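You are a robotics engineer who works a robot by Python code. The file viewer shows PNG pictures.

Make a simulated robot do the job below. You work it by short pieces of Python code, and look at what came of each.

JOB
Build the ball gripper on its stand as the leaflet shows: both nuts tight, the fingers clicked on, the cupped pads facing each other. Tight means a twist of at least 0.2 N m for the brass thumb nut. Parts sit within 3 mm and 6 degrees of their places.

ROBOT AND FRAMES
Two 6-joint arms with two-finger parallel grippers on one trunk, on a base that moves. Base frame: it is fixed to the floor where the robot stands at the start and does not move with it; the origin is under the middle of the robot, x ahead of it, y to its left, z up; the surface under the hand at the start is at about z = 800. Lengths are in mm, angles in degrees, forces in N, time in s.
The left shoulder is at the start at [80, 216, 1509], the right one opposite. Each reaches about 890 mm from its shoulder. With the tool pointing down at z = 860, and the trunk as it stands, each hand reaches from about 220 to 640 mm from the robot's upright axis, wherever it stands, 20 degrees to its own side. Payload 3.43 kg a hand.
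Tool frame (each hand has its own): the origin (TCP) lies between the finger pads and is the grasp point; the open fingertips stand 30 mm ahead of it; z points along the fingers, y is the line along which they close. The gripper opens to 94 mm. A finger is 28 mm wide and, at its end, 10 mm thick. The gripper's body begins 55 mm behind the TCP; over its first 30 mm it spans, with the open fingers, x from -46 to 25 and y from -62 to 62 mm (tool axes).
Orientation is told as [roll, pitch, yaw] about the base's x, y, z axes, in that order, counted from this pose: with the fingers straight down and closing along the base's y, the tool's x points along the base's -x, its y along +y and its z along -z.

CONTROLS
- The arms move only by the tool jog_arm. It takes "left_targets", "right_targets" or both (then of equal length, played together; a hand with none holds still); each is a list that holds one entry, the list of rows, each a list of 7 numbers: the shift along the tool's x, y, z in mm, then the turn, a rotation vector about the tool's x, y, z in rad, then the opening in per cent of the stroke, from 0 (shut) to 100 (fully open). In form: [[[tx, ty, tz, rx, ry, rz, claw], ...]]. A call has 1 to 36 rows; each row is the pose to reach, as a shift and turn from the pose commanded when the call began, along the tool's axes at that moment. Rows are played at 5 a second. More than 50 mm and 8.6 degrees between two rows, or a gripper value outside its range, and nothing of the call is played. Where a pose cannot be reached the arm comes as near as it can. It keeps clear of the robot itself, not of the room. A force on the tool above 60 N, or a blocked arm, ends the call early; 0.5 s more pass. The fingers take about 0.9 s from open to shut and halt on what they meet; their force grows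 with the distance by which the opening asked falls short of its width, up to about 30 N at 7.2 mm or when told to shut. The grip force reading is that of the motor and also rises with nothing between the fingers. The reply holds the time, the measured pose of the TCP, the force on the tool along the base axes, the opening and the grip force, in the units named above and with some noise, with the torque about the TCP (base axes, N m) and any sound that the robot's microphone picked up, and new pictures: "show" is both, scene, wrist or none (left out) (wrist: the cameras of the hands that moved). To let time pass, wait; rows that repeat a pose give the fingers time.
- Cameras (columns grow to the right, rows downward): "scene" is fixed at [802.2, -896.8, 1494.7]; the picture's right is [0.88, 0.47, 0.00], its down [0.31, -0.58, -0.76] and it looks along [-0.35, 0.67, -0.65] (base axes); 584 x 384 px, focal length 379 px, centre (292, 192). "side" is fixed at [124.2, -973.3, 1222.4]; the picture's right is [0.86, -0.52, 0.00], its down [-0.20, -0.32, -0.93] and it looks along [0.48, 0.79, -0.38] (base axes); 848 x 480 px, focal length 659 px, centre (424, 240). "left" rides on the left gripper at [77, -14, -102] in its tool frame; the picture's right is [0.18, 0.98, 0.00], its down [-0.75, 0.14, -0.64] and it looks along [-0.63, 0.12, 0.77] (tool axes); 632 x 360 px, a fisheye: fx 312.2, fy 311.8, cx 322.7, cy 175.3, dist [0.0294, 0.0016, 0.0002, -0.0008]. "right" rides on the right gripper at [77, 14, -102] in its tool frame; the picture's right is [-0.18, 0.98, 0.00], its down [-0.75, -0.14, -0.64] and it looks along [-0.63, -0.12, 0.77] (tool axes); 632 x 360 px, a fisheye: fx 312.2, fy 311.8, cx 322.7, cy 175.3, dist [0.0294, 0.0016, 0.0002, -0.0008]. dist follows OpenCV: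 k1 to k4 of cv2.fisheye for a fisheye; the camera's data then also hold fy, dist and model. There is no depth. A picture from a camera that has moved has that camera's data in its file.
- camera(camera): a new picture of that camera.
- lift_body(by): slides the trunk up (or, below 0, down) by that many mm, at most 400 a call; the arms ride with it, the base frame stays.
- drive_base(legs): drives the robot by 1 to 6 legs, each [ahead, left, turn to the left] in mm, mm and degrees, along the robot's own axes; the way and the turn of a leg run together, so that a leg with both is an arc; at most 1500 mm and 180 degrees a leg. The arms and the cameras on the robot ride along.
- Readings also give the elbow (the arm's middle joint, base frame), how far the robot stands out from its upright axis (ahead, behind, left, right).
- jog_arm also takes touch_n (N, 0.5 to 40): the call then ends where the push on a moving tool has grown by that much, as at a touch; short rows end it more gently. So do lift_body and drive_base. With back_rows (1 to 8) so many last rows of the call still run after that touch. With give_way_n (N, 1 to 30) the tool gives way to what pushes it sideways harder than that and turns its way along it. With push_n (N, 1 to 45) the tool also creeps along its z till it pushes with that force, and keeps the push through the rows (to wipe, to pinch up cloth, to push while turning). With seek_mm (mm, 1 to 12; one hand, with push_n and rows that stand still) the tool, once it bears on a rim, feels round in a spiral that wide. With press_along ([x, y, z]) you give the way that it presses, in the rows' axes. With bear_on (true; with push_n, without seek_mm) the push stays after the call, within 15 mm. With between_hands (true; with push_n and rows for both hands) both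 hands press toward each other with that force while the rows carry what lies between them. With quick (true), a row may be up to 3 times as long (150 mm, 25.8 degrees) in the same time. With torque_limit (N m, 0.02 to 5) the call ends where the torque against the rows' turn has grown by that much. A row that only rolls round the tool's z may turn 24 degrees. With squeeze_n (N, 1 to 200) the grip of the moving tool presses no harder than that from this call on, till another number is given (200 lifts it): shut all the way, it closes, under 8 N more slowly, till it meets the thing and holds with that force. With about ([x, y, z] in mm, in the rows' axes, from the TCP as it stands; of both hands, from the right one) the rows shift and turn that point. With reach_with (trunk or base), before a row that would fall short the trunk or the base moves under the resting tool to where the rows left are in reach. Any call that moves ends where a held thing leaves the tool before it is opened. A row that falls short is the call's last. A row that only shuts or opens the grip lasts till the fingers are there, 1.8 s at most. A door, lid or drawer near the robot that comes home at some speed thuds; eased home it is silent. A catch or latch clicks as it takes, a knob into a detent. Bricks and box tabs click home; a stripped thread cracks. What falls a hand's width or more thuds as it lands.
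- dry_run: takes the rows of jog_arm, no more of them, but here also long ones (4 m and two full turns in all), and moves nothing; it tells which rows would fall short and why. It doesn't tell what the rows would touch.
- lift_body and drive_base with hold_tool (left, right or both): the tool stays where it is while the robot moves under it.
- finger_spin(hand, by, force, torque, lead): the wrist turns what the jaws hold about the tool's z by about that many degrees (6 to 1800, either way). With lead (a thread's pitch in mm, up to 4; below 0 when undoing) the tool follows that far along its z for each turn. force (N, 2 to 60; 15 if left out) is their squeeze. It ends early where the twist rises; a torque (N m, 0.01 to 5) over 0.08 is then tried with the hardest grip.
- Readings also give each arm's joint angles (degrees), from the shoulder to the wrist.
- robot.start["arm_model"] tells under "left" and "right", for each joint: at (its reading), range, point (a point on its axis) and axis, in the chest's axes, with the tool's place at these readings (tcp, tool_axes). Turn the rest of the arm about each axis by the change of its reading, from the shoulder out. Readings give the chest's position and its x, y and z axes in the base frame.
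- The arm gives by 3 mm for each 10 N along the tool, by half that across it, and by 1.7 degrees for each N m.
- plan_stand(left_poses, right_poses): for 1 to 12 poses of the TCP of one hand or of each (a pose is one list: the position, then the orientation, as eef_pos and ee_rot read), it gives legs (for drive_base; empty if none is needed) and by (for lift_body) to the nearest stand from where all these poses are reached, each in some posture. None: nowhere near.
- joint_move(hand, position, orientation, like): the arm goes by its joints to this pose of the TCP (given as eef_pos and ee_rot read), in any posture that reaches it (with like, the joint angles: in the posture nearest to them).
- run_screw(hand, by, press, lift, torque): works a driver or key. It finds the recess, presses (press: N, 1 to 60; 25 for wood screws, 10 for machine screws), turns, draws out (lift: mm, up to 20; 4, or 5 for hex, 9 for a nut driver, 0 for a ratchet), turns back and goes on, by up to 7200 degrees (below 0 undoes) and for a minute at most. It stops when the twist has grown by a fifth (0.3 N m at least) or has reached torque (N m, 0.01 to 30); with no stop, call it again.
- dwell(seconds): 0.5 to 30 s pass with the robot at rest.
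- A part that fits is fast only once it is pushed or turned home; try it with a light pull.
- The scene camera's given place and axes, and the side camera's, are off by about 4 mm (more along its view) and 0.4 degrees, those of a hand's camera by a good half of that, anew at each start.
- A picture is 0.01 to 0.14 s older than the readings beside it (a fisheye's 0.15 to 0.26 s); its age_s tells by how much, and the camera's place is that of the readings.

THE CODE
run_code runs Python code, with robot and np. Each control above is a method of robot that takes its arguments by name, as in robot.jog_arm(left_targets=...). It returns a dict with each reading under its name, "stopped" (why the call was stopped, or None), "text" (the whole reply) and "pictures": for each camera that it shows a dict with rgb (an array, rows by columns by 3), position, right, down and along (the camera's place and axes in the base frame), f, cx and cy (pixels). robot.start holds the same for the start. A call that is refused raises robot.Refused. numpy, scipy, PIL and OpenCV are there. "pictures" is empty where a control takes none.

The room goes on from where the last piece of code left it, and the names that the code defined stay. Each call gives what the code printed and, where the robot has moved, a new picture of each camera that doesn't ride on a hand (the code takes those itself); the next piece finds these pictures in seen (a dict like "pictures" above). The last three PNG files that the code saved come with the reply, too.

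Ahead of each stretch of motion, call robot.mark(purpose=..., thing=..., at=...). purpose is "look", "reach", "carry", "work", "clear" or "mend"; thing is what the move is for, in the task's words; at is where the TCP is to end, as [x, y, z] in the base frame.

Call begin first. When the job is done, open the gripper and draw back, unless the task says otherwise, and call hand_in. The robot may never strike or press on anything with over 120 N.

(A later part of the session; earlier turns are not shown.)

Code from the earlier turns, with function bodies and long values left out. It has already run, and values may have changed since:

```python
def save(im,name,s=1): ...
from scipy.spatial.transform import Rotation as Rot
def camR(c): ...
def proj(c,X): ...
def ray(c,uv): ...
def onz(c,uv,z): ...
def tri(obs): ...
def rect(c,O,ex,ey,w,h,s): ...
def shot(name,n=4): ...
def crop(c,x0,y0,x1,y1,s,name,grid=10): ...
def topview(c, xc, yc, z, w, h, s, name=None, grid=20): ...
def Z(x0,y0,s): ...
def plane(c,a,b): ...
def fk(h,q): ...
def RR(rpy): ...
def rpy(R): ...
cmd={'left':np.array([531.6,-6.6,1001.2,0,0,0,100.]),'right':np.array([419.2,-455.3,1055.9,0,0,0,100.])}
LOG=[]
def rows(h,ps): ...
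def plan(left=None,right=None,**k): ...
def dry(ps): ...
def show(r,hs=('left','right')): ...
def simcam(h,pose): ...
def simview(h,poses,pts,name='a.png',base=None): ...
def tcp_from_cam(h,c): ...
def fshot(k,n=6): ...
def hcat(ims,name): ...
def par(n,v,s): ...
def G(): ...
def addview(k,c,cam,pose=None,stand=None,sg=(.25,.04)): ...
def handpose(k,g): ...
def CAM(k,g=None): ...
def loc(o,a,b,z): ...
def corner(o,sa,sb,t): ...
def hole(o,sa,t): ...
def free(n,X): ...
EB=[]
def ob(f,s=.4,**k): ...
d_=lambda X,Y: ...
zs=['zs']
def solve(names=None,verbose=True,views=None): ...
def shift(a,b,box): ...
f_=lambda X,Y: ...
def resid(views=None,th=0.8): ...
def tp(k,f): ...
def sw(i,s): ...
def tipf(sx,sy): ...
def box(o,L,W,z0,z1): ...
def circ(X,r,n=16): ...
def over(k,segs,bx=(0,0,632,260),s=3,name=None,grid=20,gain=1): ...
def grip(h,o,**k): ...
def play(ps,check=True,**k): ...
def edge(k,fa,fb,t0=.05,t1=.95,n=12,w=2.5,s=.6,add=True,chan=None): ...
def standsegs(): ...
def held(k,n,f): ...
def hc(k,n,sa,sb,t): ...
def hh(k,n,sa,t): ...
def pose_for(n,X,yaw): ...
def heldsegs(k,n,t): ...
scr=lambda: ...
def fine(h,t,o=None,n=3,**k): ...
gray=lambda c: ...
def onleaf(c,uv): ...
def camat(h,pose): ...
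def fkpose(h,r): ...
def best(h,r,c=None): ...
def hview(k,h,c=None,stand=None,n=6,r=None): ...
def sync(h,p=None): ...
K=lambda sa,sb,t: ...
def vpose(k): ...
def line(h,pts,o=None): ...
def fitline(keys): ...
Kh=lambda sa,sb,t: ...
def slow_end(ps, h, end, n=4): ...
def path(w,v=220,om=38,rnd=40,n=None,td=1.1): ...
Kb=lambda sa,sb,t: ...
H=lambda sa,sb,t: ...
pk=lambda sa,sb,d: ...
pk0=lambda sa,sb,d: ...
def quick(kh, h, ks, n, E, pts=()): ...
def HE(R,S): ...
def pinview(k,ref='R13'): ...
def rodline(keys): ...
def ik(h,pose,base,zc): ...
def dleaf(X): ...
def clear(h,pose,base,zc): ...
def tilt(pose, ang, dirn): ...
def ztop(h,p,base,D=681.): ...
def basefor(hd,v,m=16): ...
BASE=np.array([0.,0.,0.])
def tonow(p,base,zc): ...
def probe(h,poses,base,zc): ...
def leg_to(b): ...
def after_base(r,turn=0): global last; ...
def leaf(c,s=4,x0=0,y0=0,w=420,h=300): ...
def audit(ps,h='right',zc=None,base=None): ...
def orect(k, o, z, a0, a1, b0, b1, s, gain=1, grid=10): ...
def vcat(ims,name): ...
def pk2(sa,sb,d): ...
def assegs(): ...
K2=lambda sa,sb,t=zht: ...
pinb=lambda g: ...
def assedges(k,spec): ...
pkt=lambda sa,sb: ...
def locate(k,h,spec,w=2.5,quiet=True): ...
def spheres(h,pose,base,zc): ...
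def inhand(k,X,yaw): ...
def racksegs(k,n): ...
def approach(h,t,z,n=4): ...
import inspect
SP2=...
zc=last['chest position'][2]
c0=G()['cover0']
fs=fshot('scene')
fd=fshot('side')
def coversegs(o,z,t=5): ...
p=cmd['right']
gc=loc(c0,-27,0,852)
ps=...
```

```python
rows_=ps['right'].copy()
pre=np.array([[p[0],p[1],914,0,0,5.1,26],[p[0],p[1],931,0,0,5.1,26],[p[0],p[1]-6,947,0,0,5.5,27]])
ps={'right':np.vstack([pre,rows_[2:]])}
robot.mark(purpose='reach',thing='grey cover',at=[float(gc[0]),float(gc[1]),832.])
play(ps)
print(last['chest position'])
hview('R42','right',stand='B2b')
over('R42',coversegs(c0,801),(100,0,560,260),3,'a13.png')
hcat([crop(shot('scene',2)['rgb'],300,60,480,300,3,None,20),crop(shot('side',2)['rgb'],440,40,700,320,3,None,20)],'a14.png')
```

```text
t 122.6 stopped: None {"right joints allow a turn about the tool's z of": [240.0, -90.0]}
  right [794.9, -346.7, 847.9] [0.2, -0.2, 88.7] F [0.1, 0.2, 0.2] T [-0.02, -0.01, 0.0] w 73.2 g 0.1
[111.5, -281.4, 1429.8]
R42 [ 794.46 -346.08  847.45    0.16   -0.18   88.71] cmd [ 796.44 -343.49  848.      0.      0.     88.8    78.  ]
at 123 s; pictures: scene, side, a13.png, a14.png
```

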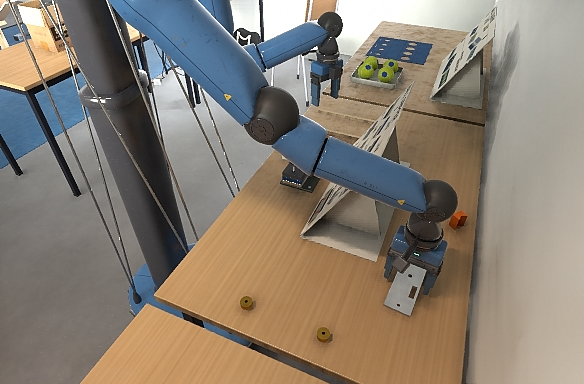

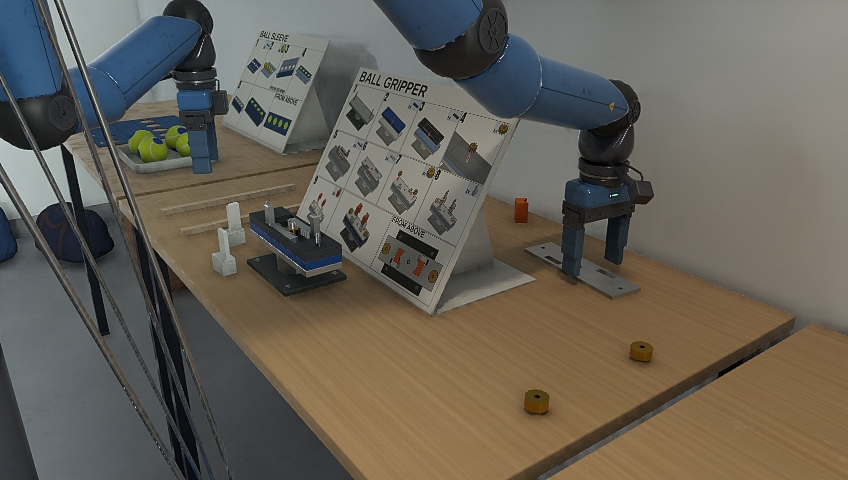

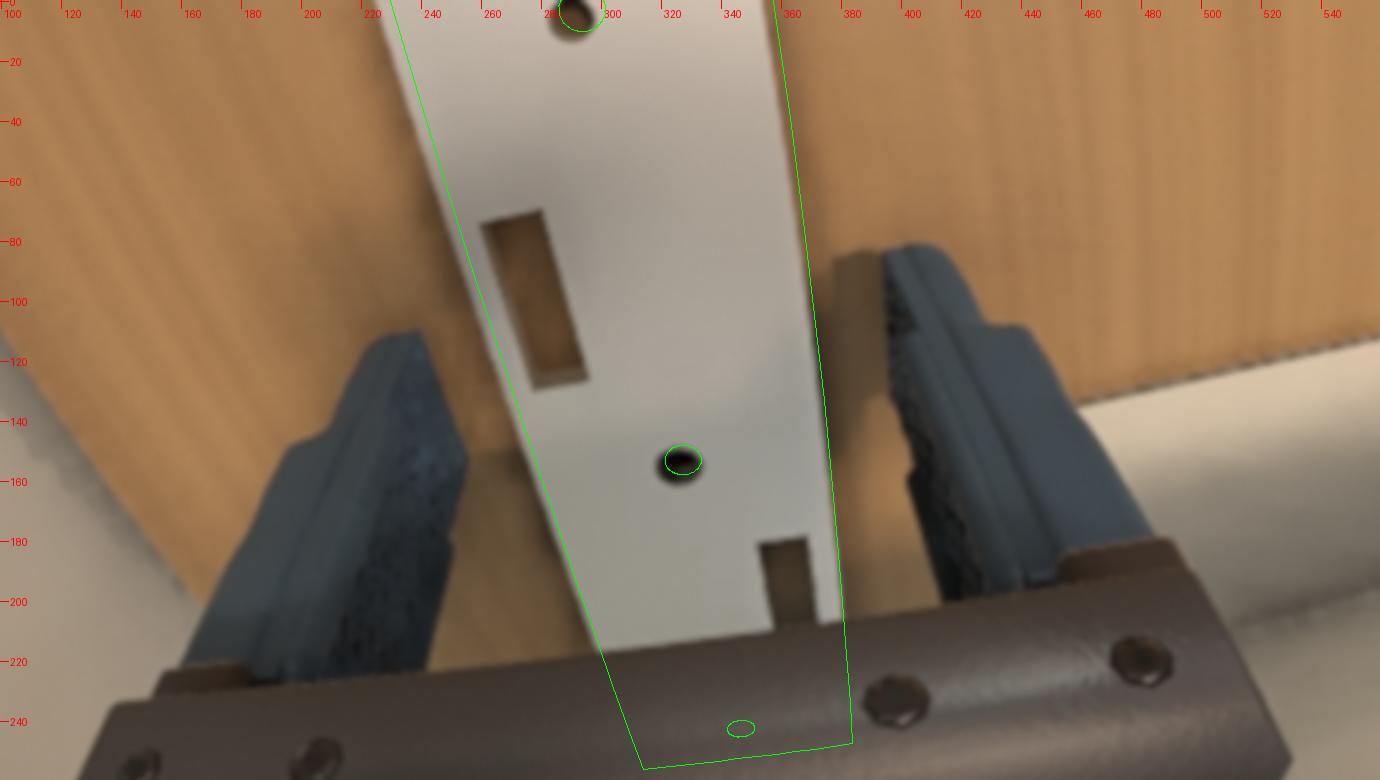

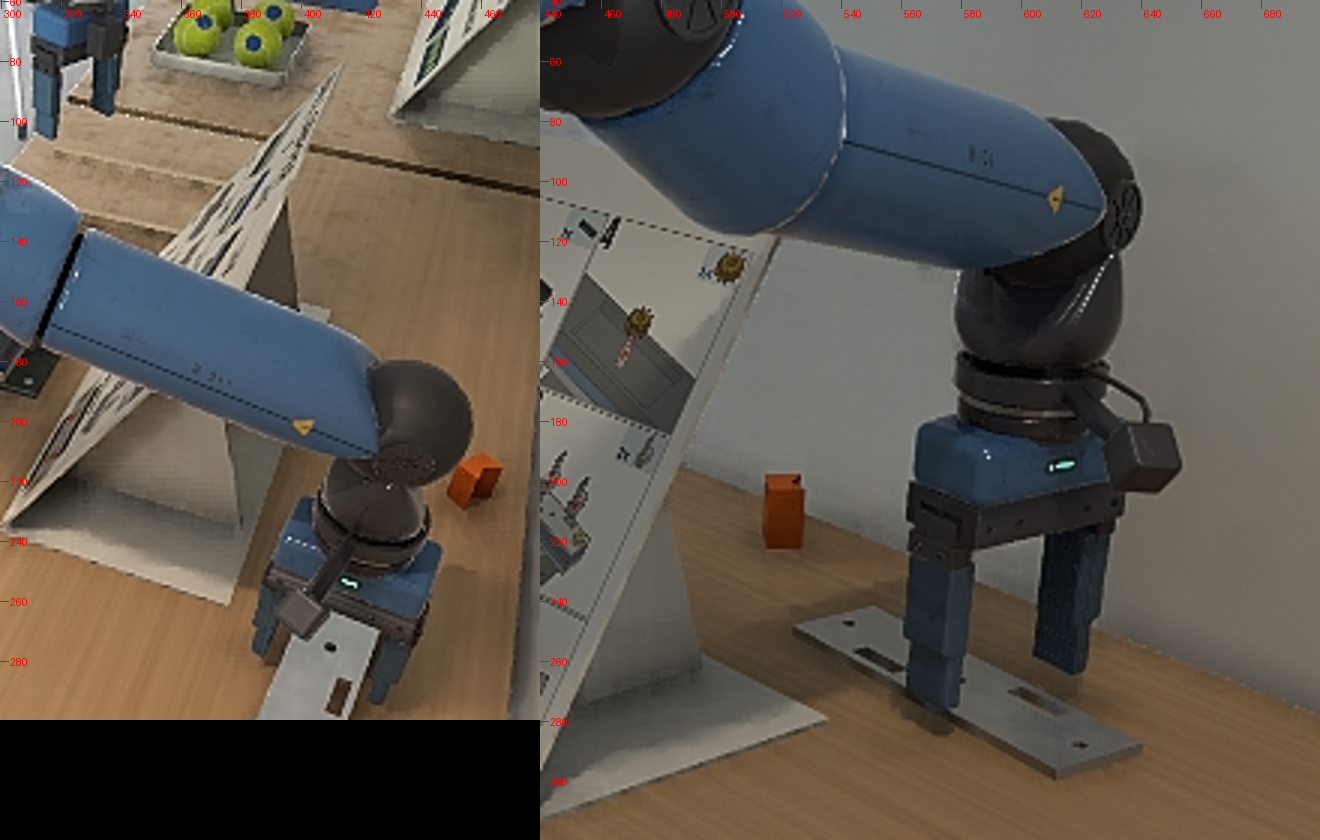

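```python
par('cover1',c0,[3,3,1])
def cv(n,a,b,top=True): return lambda g:loc(g[n],a,b,g['zt'][0]+(g['tc'][0] if top else 0))
n0=len(EB)
edge('R42',cv('cover1',-97.6,-27.87),cv('cover1',97.6,-27.87),.1,.75,14,w=5)
edge('R42',cv('cover1',-97.6,27.87),cv('cover1',97.6,27.87),.1,.75,14,w=5)
ob(cv('cover1',0,0),R42=(325.7,154.7))
solve(['cover1','vR42'],verbose=['cover1','vR42'],views=['R42'])
orect('R42',G()['cover1'],806.3,-100,70,-35,35,8,1.1).save('a15.png')
print(vpose('R42'))
```

```text
R42 edge [4.  3.6 3.4 3.2 2.9 2.7 2.4 2.3 2.  1.8 1.5 1.4 1.3 0.8] 14
R42 edge [3.5 3.2 3.  2.8 2.3 2.1 1.7 1.4 1.1 1.  0.8 0.5 0.4 0.5] 14
cover1 [ 797.88 -316.33   89.37] +- [0.36 0.48 0.1 ]
vR42 [-0.01 -0.   -0.6  -0.    0.   -0.  ] +- [0.35 0.35 0.24 0.04 0.04 0.04]
{'R42': 0.21}
[ 795.24 -345.19  846.32    0.17   -0.18   88.87]
at 123 s; pictures: a15.png
```

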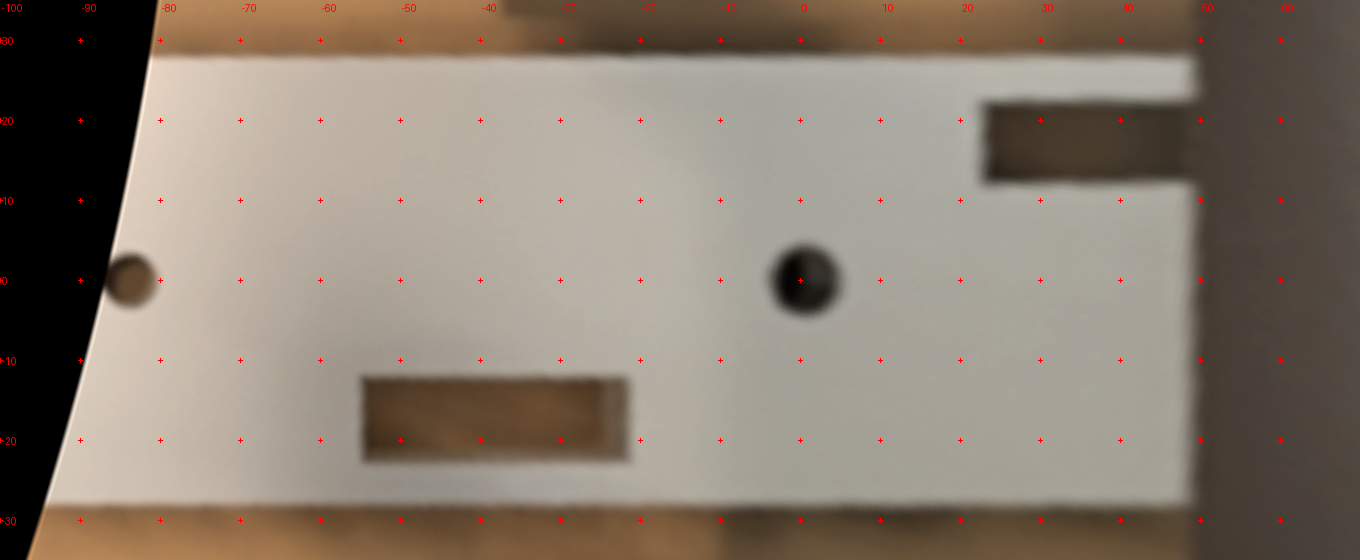

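```python
sync('right',vpose('R42'));c1=G()['cover1']
t=np.r_[loc(c1,-25,0,831.4),0,0,c1[2]];p=cmd['right'][:6].copy()
play(line('right',[p+(t-p)*f for f in (.35,.75,.95,1,1)],70))
print(last['chest position'],best('right',last))
crop(shot('side',4)['rgb'],540,220,660,310,10,'a16.png',10)
```

```text
t 124.1 stopped: None {"right joints allow a turn about the tool's z of": [240.0, -90.0]}
  right [797.1, -341.9, 830.5] [0.1, 0.3, 89.2] F [-0.4, -0.1, -0.4] T [0.03, 0.0, 0.0] w 66.1 g 0.1
[111.7, -281.4, 1429.8] [ 796.3  -341.6   830.85    0.04    0.34   89.23]
at 124 s; pictures: scene, side, a16.png
```

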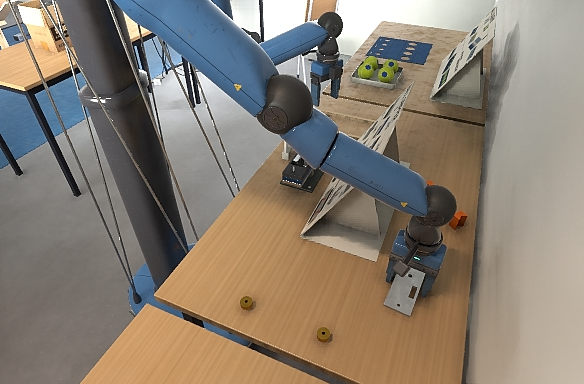

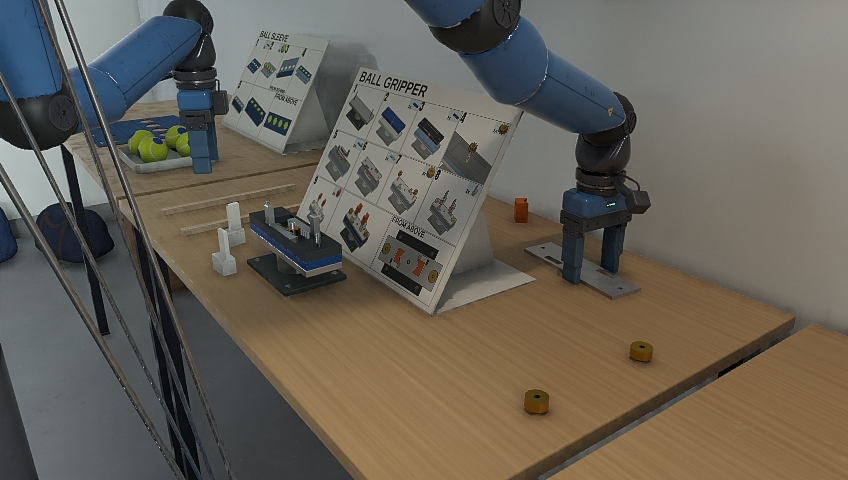

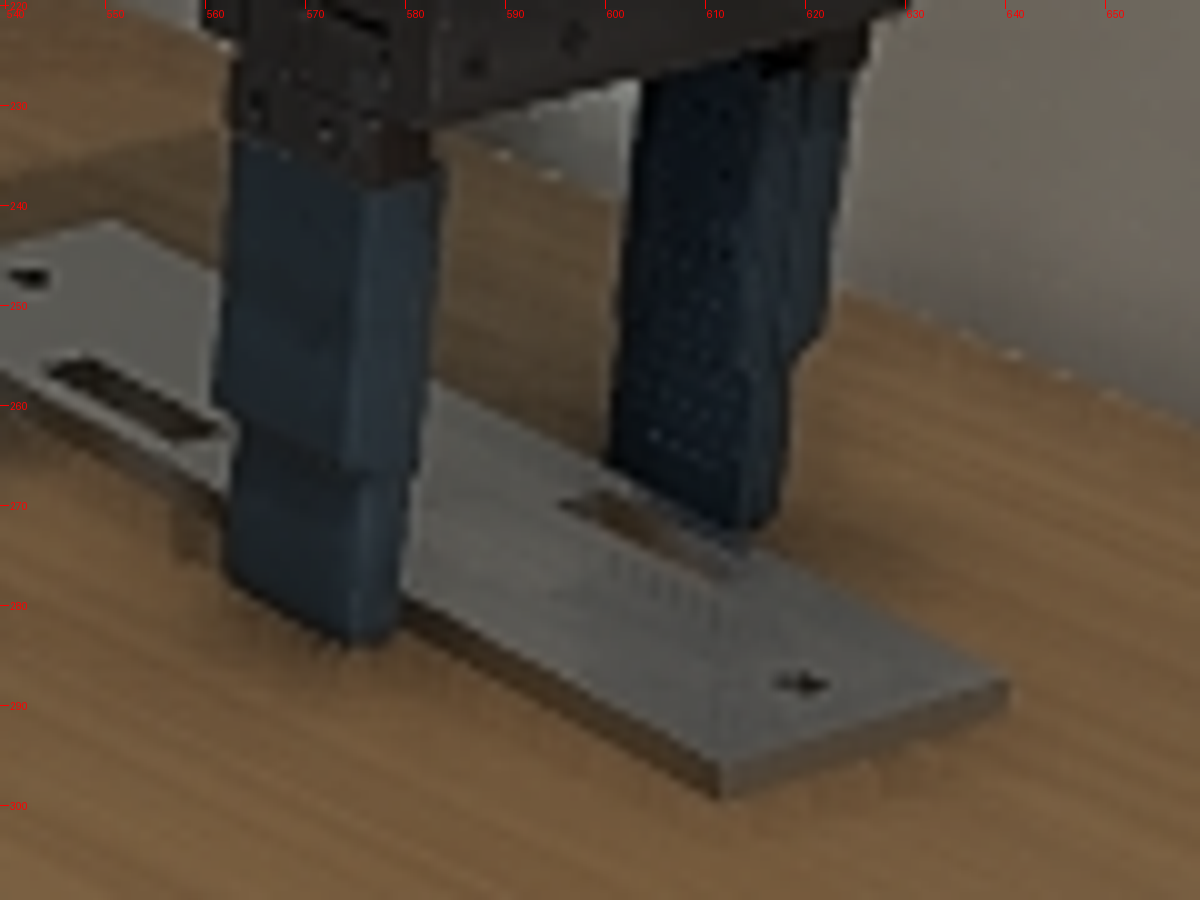

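```python
p=cmd['right'].copy();p[2]+=.3;p[6]=0
play({'right':np.array([p])},check=False)
hview('R43','right',stand='B2b')
par('cover2',c1,[3,3,1])
edge('R43',cv('cover2',-97.6,-27.87),cv('cover2',97.6,-27.87),.1,.28,7,w=5)
edge('R43',cv('cover2',-97.6,27.87),cv('cover2',97.6,27.87),.1,.28,7,w=5)
over('R43',coversegs(c1,801,5.6),(160,0,480,240),4,'a17.png')
sync('right',vpose('R43'));p=cmd['right']
e=loc([426.9,-97.6,94.7],-25,0,0)
ps=plan(right=[[p[0]-1,p[1]-4,852,0,0,89.3,0],[785,-490,890,0,0,89,0],[500,-490,935,0,0,90,0],[440,-300,948,0,0,94,0],[e[0],e[1]-2,948,0,0,94.7,0],[e[0],e[1],936,0,0,94.7,0]],rnd=[12,70,80,80,8],v=200)
print(ps['right'].round(0));audit(ps)
print([int(dleaf(np.array([q[:3]+Rot.from_euler('z',q[5],degrees=True).apply([a,b,-30]) for a in (123,60) for b in (-28,28)])).min()) for q in ps['right']])
```

```text
t 125.1 stopped: None {"right joints allow a turn about the tool's z of": [250.0, -90.0]}
  right [797.6, -343.1, 831.6] [0.1, 0.3, 89.2] F [-1.2, -1.1, 1.3] T [-0.13, 0.09, -0.04] w 55.8 g 30.2
R43 [ 796.55 -342.58  831.99    0.05    0.29   89.24] cmd [ 797.61 -341.33  831.7     0.      0.     89.37    0.  ]
R43 edge [-1.7 -1.5 -1.4 -1.5 -1.2 -1.2 -0.9] 7
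R43 edge [-1.4 -1.3 -1.1 -1.  -0.9 -0.9 -1. ] 7
[[ 797. -342.  835.    0.    0.   89.    0.]
 [ 796. -350.  852.    0.    0.   89.    0.]
 [ 793. -385.  862.    0.    0.   89.    0.]
 [ 790. -422.  872.    0.    0.   89.    0.]
 [ 780. -459.  883.    0.    0.   89.    0.]
 [ 753. -483.  893.    0.    0.   89.    0.]
 [ 715. -490.  901.    0.    0.   89.    0.]
 [ 676. -490.  907.    0.    0.   89.    0.]
 [ 638. -490.  913.    0.    0.   90.    0.]
 [ 599. -490.  919.    0.    0.   90.    0.]
 [ 560. -489.  926.    0.    0.   90.    0.]
 [ 524. -477.  932.    0.    0.   90.    0.]
 [ 495. -451.  937.    0.    0.   91.    0.]
 [ 477. -417.  940.    0.    0.   92.    0.]
 [ 465. -379.  943.    0.    0.   92.    0.]
 [ 454. -342.  945.    0.    0.   93.    0.]
 [ 446. -304.  947.    0.    0.   94.    0.]
 [ 439. -265.  948.    0.    0.   94.    0.]
 [ 435. -226.  948.    0.    0.   94.    0.]
 [ 433. -187.  948.    0.    0.   94.    0.]
 [ 431. -153.  948.    0.    0.   95.    0.]
 [ 429. -129.  948.    0.    0.   95.    0.]
 [ 429. -123.  939.    0.    0.   95.    0.]
 [ 429. -123.  936.    0.    0.   95.    0.]
 [ 429. -123.  936.    0.    0.   95.    0.]]
25 [(14, 817, 24, -68), (21, 815, 37, -76), (47, 810, 46, -80), (77, 804, 52, -84), (106, 791, 59, -88), (127, 762, 70, -93), (136, 724, 81, -98), (126, 685, 91, -102), (124, 646, 99, -104), (125, 608, 107, -106), (132, 569, 114, -108), (139, 533, 121, -109), (136, 506, 126, -109), (122, 492, 128, -109), (110, 482, 128, -109), (109, 474, 128, -110), (114, 469, 126, -111), (117, 465, 123, -112), (118, 464, 119, -112), (118, 465, 115, -112), (117, 466, 110, -111), (116, 466, 106, -111), (112, 466, 104, -109), (111, 466, 103, -109), (111, 466, 103, -109)]
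every row is in reach
[206, 196, 187, 181, 167, 143, 110, 78, 51, 43, 42, 43, 59, 75, 85, 94, 101, 105, 107, 106, 106, 106, 101, 100, 100]
at 125 s; pictures: scene, side, a17.png
```

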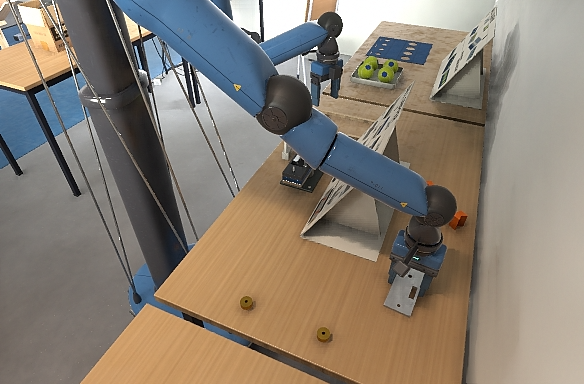

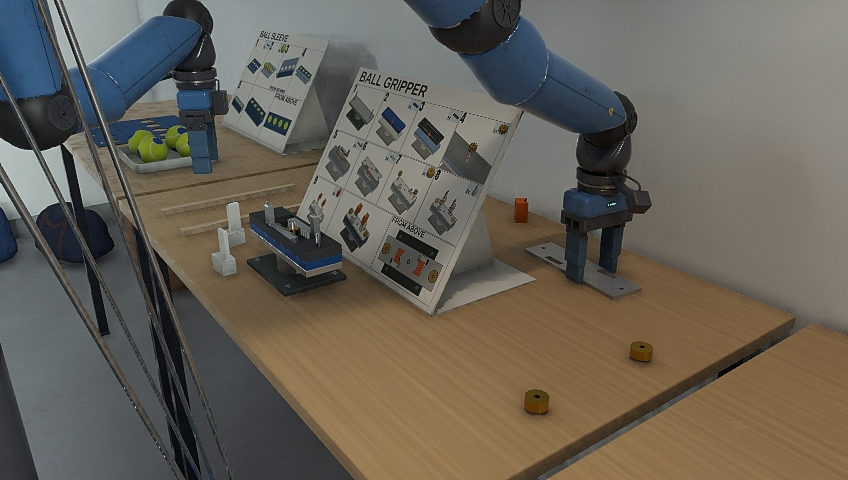

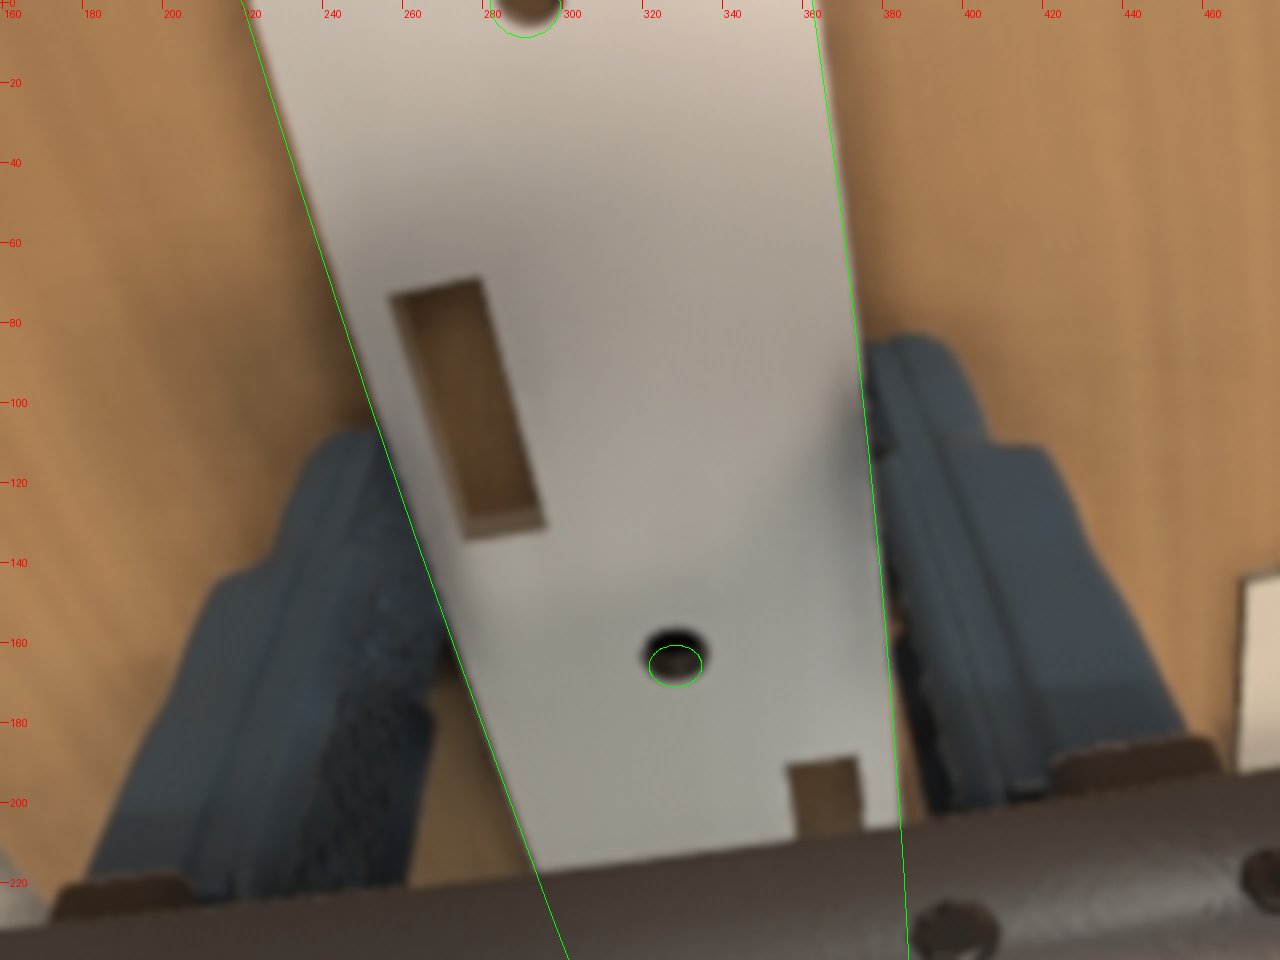

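```python
robot.mark(purpose='carry',thing='grey cover',at=[float(e[0]),float(e[1]),902.])
play(ps)
hview('R44','right',stand='B2b');hview('L44','left',stand='B2b')
over('R44',assegs(),(160,0,480,240),4,'a18.png')
over('L44',assegs(),(0,120,200,280),6,'a19.png')
```

```text
t 130.3 stopped: None {"right joints allow a turn about the tool's z of": [200.0, -140.0]}
  right [430.3, -119.6, 935.4] [0.0, 0.0, 94.4] F [0.1, -0.2, -1.2] T [-0.04, -0.02, -0.03] w 55.8 g 30.2
R44 [ 429.54 -119.77  936.13   -0.04   -0.03   94.44] cmd [ 428.95 -122.52  936.      0.      0.     94.7     0.  ]
L44 [370.96 153.59 941.92   0.16  -0.18 -22.05] cmd [370.2  153.84 942.06   0.16  -0.27 -22.02  78.  ]
at 130 s; pictures: scene, side, a18.png, a19.png
```

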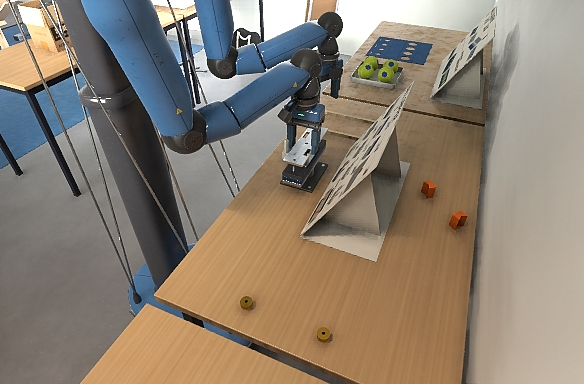

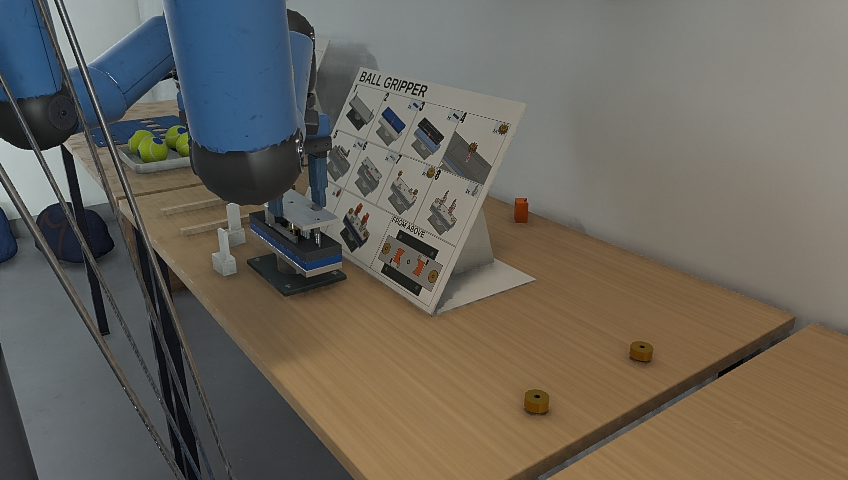

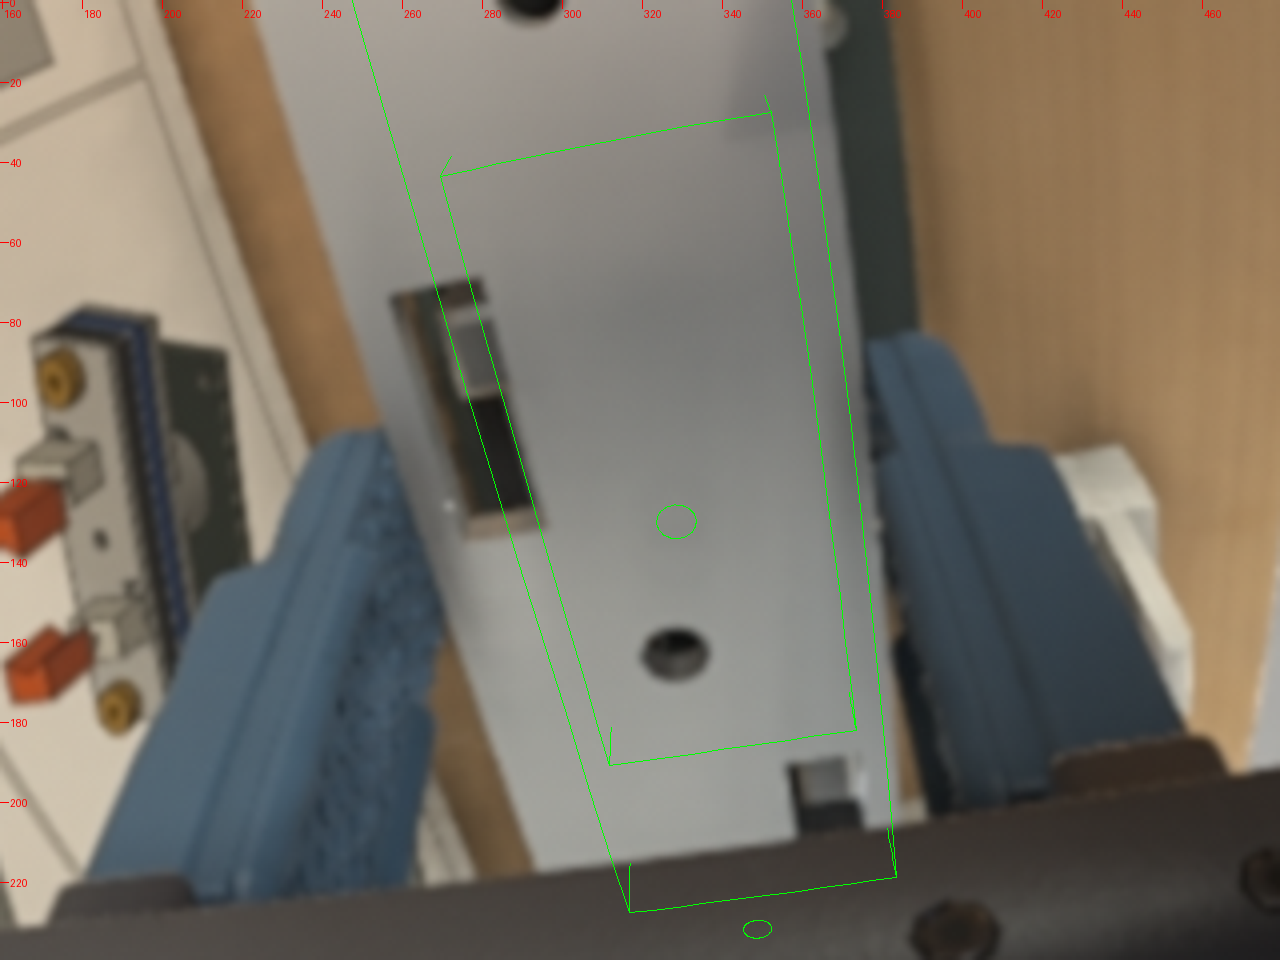

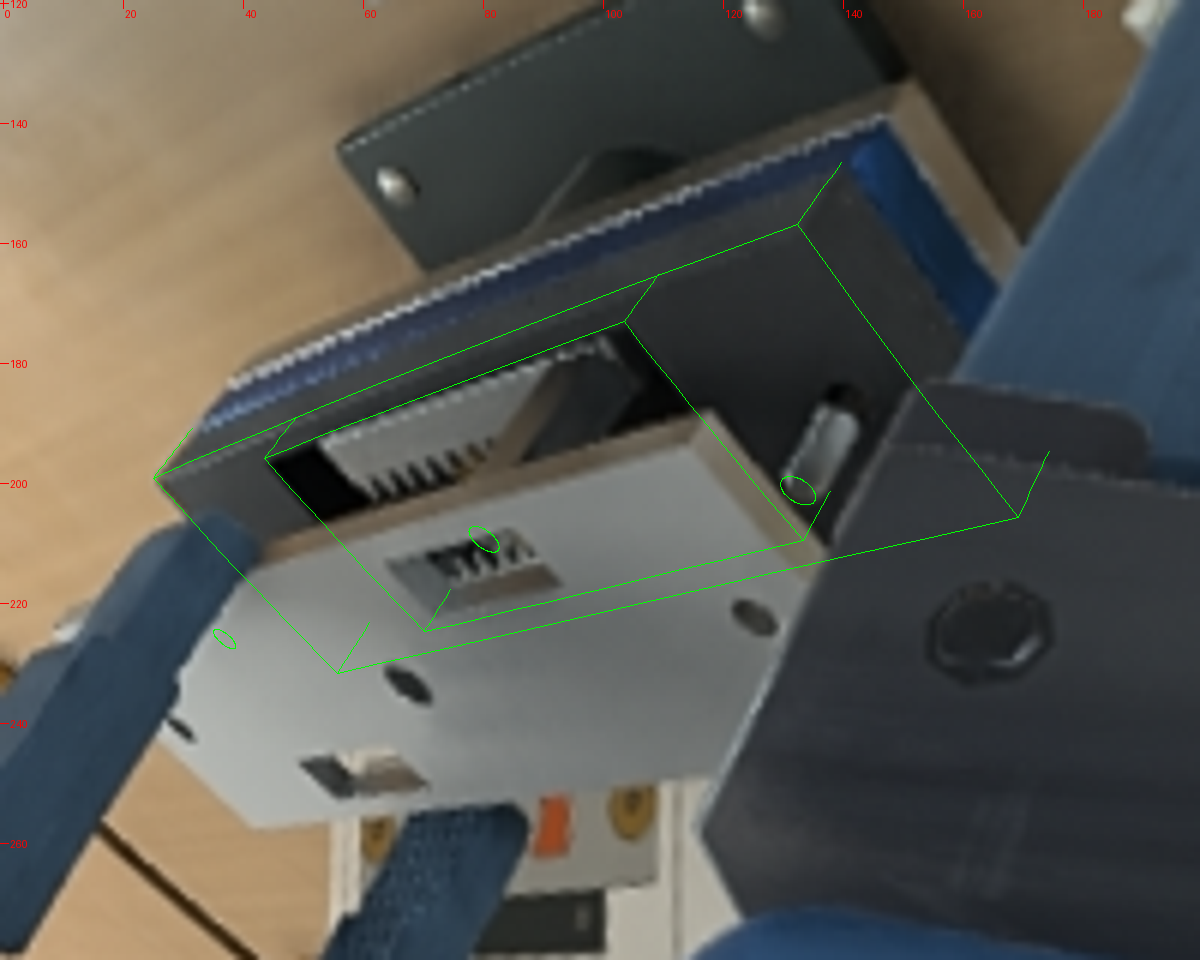

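```python
ob(cv('cover2',0,0),R43=(327.8,162.7))
solve(['cover2'],verbose=['cover2'],views=['R43'])
par('covH',inhand('R43',np.r_[G()['cover2'][:2],G()['zt'][0]],G()['cover2'][2]),[1,.5,.7,.3,.4,.3]);print(G()['covH'])
addview('Sc10',fshot('scene'),'scene');addview('Sd10',fshot('side'),'side')
def covsegs(k):
    g=G();S=heldsegs(k,'covH',['tc']);f=lambda a,b:held(k,'covH',[a,b,g['tc'][0]])(g)
    S+=circ(f(0,0),4.4)
    for s in (-1,1):
        q=[f(s*a,s*b) for a,b in [(22.3,12.1),(55.4,12.1),(55.4,22.7),(22.3,22.7)]];S+=[(q[i],q[(i+1)%4]) for i in range(4)]
    return S
def postsegs():
    h=G()['hous2'];return box([*loc(h,40.8,17.2,0)[:2],h[2]],6,5,870,897)+box([*loc(h,-39.0,-17.7,0)[:2],h[2]],6,5,870,897)
hcat([over('Sc10',covsegs('R44')+assegs(),(270,120,340,200),9),over('Sd10',covsegs('R44')+assegs(),(240,185,350,285),8)],'a20.png')
over('L44',covsegs('R44')+assegs(),(10,130,180,270),8,'a21.png',grid=10,gain=1.3)
over('R44',covsegs('R44')+postsegs()+standsegs(),(220,0,420,220),5,'a22.png',grid=10,gain=1.3)
```

```text
cover2 [ 797.73 -318.6    88.98] +- [0.18 0.26 0.18]
{'R43': 0.19}
[ 23.24  -0.19 -30.38  -0.05  -0.29  -0.42]
at 130 s; pictures: a20.png, a21.png, a22.png
```

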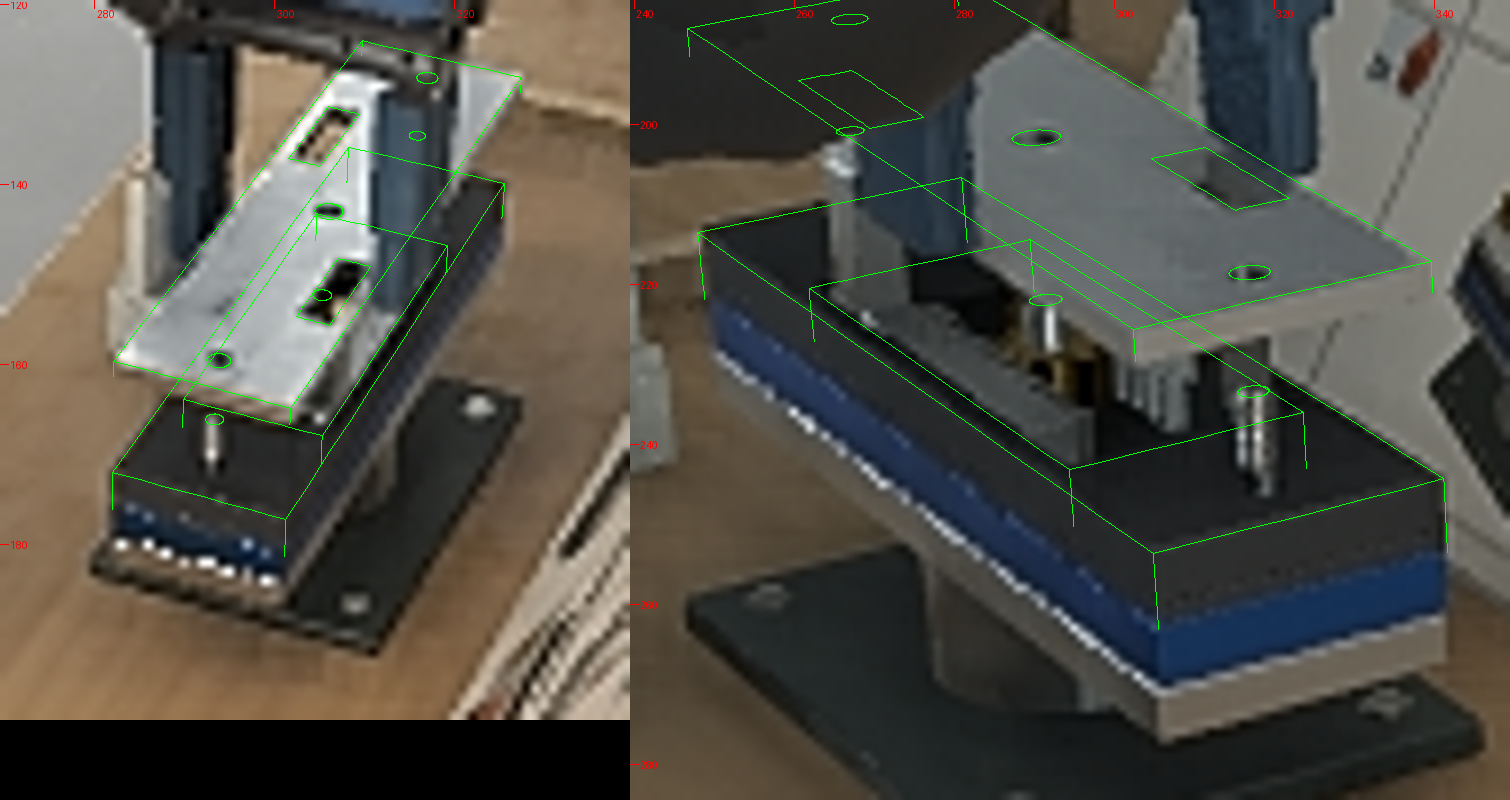

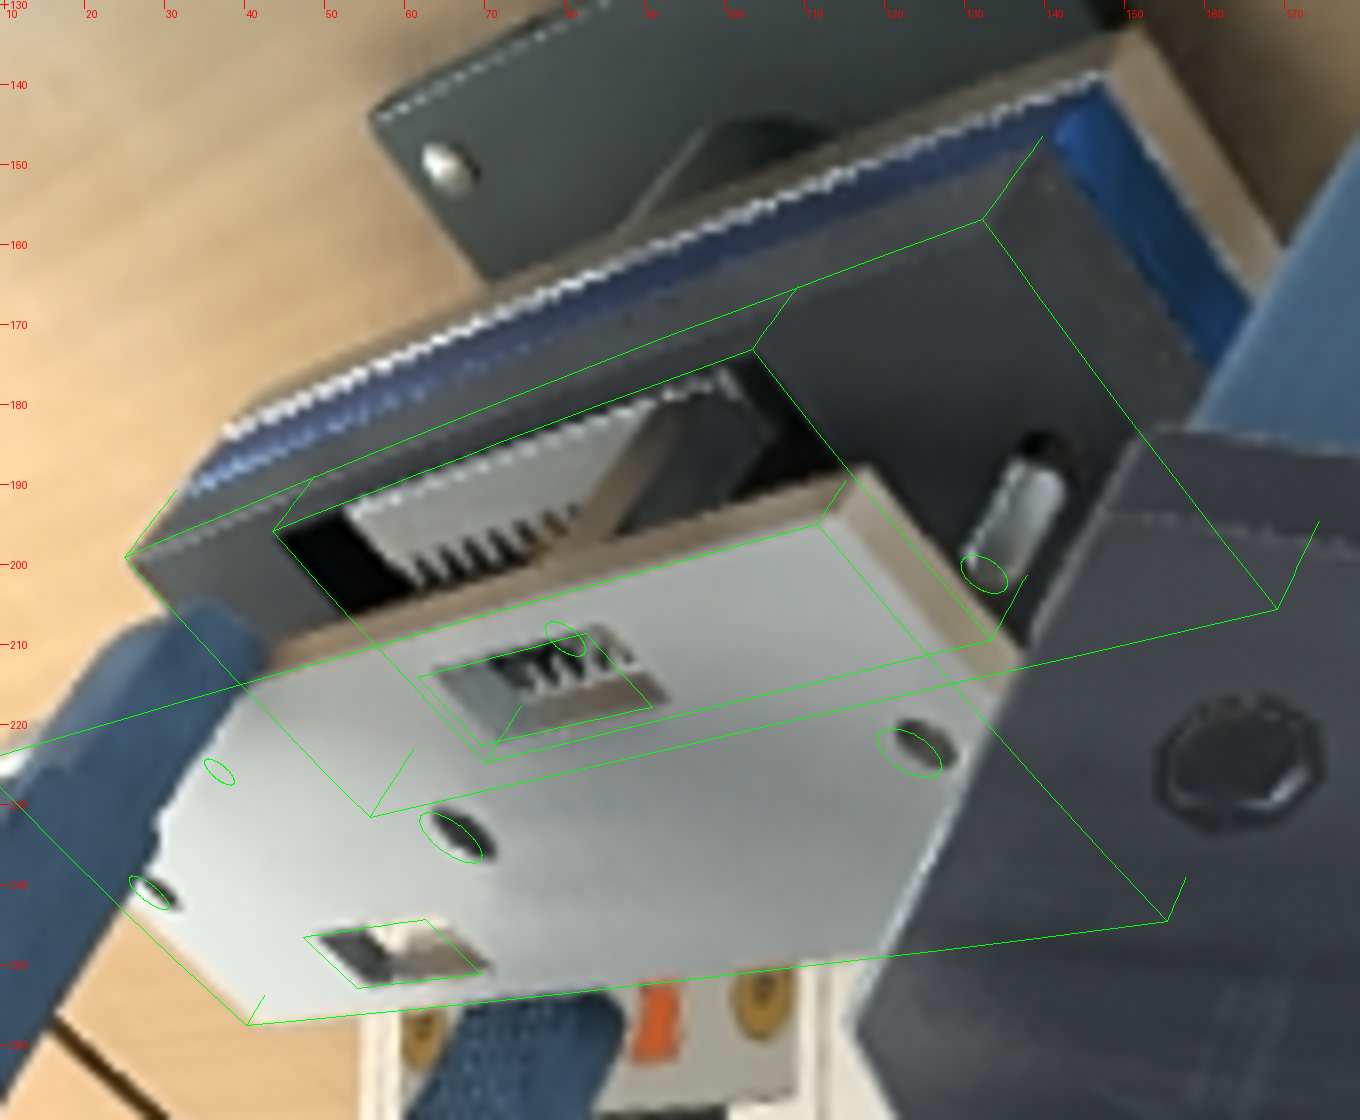

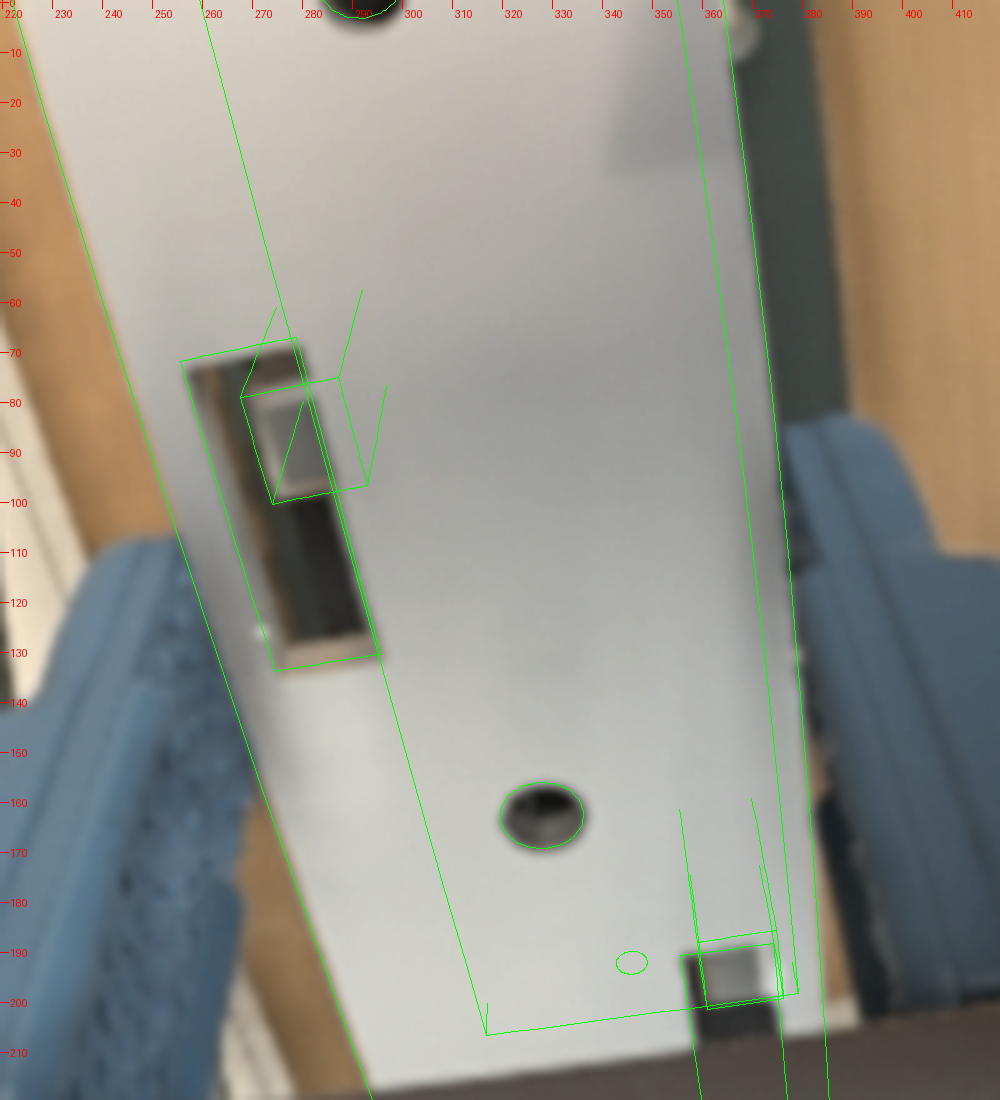

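```python
HC=lambda k,a,b,top=True: held(k,'covH',lambda g:[a,b,g['tc'][0] if top else 0])
k='R44'
ob(HC(k,0,0),R44=(327.8,162.7),L44=(67.2,233.5))
ob(HC(k,84.8,0),L44=(125,222.2));ob(HC(k,-84.8,0),L44=(29.1,240.8))
ob(HC(k,-84.8+3.3,0),s=.8,R44=(293.5,5.3))
ob(HC(k,97.6,27.87),L44=(114,194.3));ob(HC(k,97.6,27.87,False),s=.7,L44=(117.6,187.8))
edge('R44',HC(k,-97.6,-27.87),HC(k,97.6,-27.87),.1,.28,7,w=2.5);edge('R44',HC(k,-97.6,27.87),HC(k,97.6,27.87),.13,.28,7,w=2.5)
edge('R44',HC(k,-97.6,-27.87),HC(k,97.6,-27.87),.52,.66,5,w=2.5)
edge('L44',HC(k,-97.6,-27.87),HC(k,97.6,-27.87),.02,.2,4,w=2);edge('L44',HC(k,-97.6,-27.87),HC(k,97.6,-27.87),.68,.8,4,w=2)
edge('L44',HC(k,-97.6,27.87),HC(k,97.6,27.87),.5,.97,8,w=2);edge('L44',HC(k,-97.6,27.87,False),HC(k,97.6,27.87,False),.5,.65,4,w=2);edge('L44',HC(k,-97.6,27.87,False),HC(k,97.6,27.87,False),.85,.98,4,w=2.5)
edge('Sd10',HC(k,-97.6,-27.87),HC(k,-97.6,27.87),.1,.9,8,w=1.5);edge('Sd10',HC(k,-97.6,-27.87,False),HC(k,-97.6,27.87,False),.6,.95,4,w=1.5);edge('Sd10',HC(k,-97.6,27.87,False),HC(k,97.6,27.87,False),.02,.28,6,w=1.5)
edge('Sc10',HC(k,-97.6,27.87),HC(k,97.6,27.87),.2,.75,8,w=1.5)
assedges('L44',[(pkt,(-1,1),(1,1),.8,.97,4),(pkt,(1,1),(1,-1),.05,.35,4),(pkt,(-1,1),(-1,-1),.05,.3,4),(K2,(-1,1),(-1,-1),.03,.2,3)])
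solve(['covH','vR44','vL44','tc'],verbose=['covH','vR44','vL44','tc'],views=['R44','L44','Sd10','Sc10'])
g=G();print(vpose('R44'),[HC(k,a,0,False)(g) for a in (-84.8,0,84.8)])
print([hole('stand',s,zs)(g) for s in (-1,1)])
over('L44',covsegs('R44')+assegs(),(10,130,180,270),8,'a23.png',grid=10,gain=1.3)
over('R44',covsegs('R44')+postsegs(),(220,0,420,220),5,'a24.png',grid=10,gain=1.3)
```

```text
R44 edge [-0.3 -0.2 -0.4 -0.5 -0.3 -0.4 -0.3] 7
R44 edge [ 0.3  0.3  0.1  0.1  0.2 -0.1  0. ] 7
R44 edge [-0.5 -0.5 -0.6 -0.5 -0.5] 5
L44 edge [-0.1  0.2  0. ] 3
L44 edge [-0.2 -0.5 -0.4] 3
L44 edge [-0.1 -0.2 -0.1 -0.3 -0.4 -0.5 -0.5 -0.5] 8
L44 edge [-0.3 -0.6 -0.6 -0.4] 4
L44 edge [-0.7 -0.8 -0.9 -0.9] 4
Sd10 edge [-0.2 -0.3 -0.4 -0.4 -0.4 -0.3 -0.4 -0.3] 8
Sd10 edge [-0.6 -0.7 -0.7 -0.7] 4
Sd10 edge [-0.9 -0.8 -0.5 -0.9 -0.7] 5
Sc10 edge [ 0.1  0.6  0.  -0.3 -0.6  0. ] 6
L44 edge [1.2 1.  1.2 0.3] 4
L44 edge [-0.1  0.   0.1] 3
L44 edge [0.3 0.3 0.4 0.4] 4
L44 edge [0.2 0.2 0.3] 3
covH [ 24.07  -0.23 -31.63  -0.1   -0.08  -0.42] +- [0.22 0.09 0.31 0.24 0.13 0.08]
vR44 [-0.09  0.07 -0.28  0.   -0.   -0.  ] +- [0.23 0.3  0.24 0.04 0.04 0.04]
vL44 [-0.39 -0.13 -0.15  0.01  0.01 -0.02] +- [0.24 0.3  0.25 0.04 0.04 0.04]
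tc [6.01] +- [0.27]
{'L44': 0.21, 'R44': 0.24, 'Sc10': 0.43, 'Sd10': 0.11}
[ 429.59 -119.86  935.32   -0.04   -0.03   94.6 ] [array([ 434.09, -180.4 ,  903.54]), array([427.9 , -95.83, 903.7 ]), array([421.72, -11.26, 903.87])]
[array([ 433.3 , -181.8 ,  845.09]), array([419.69, -12.75, 845.09])]
at 130 s; pictures: a23.png, a24.png
```

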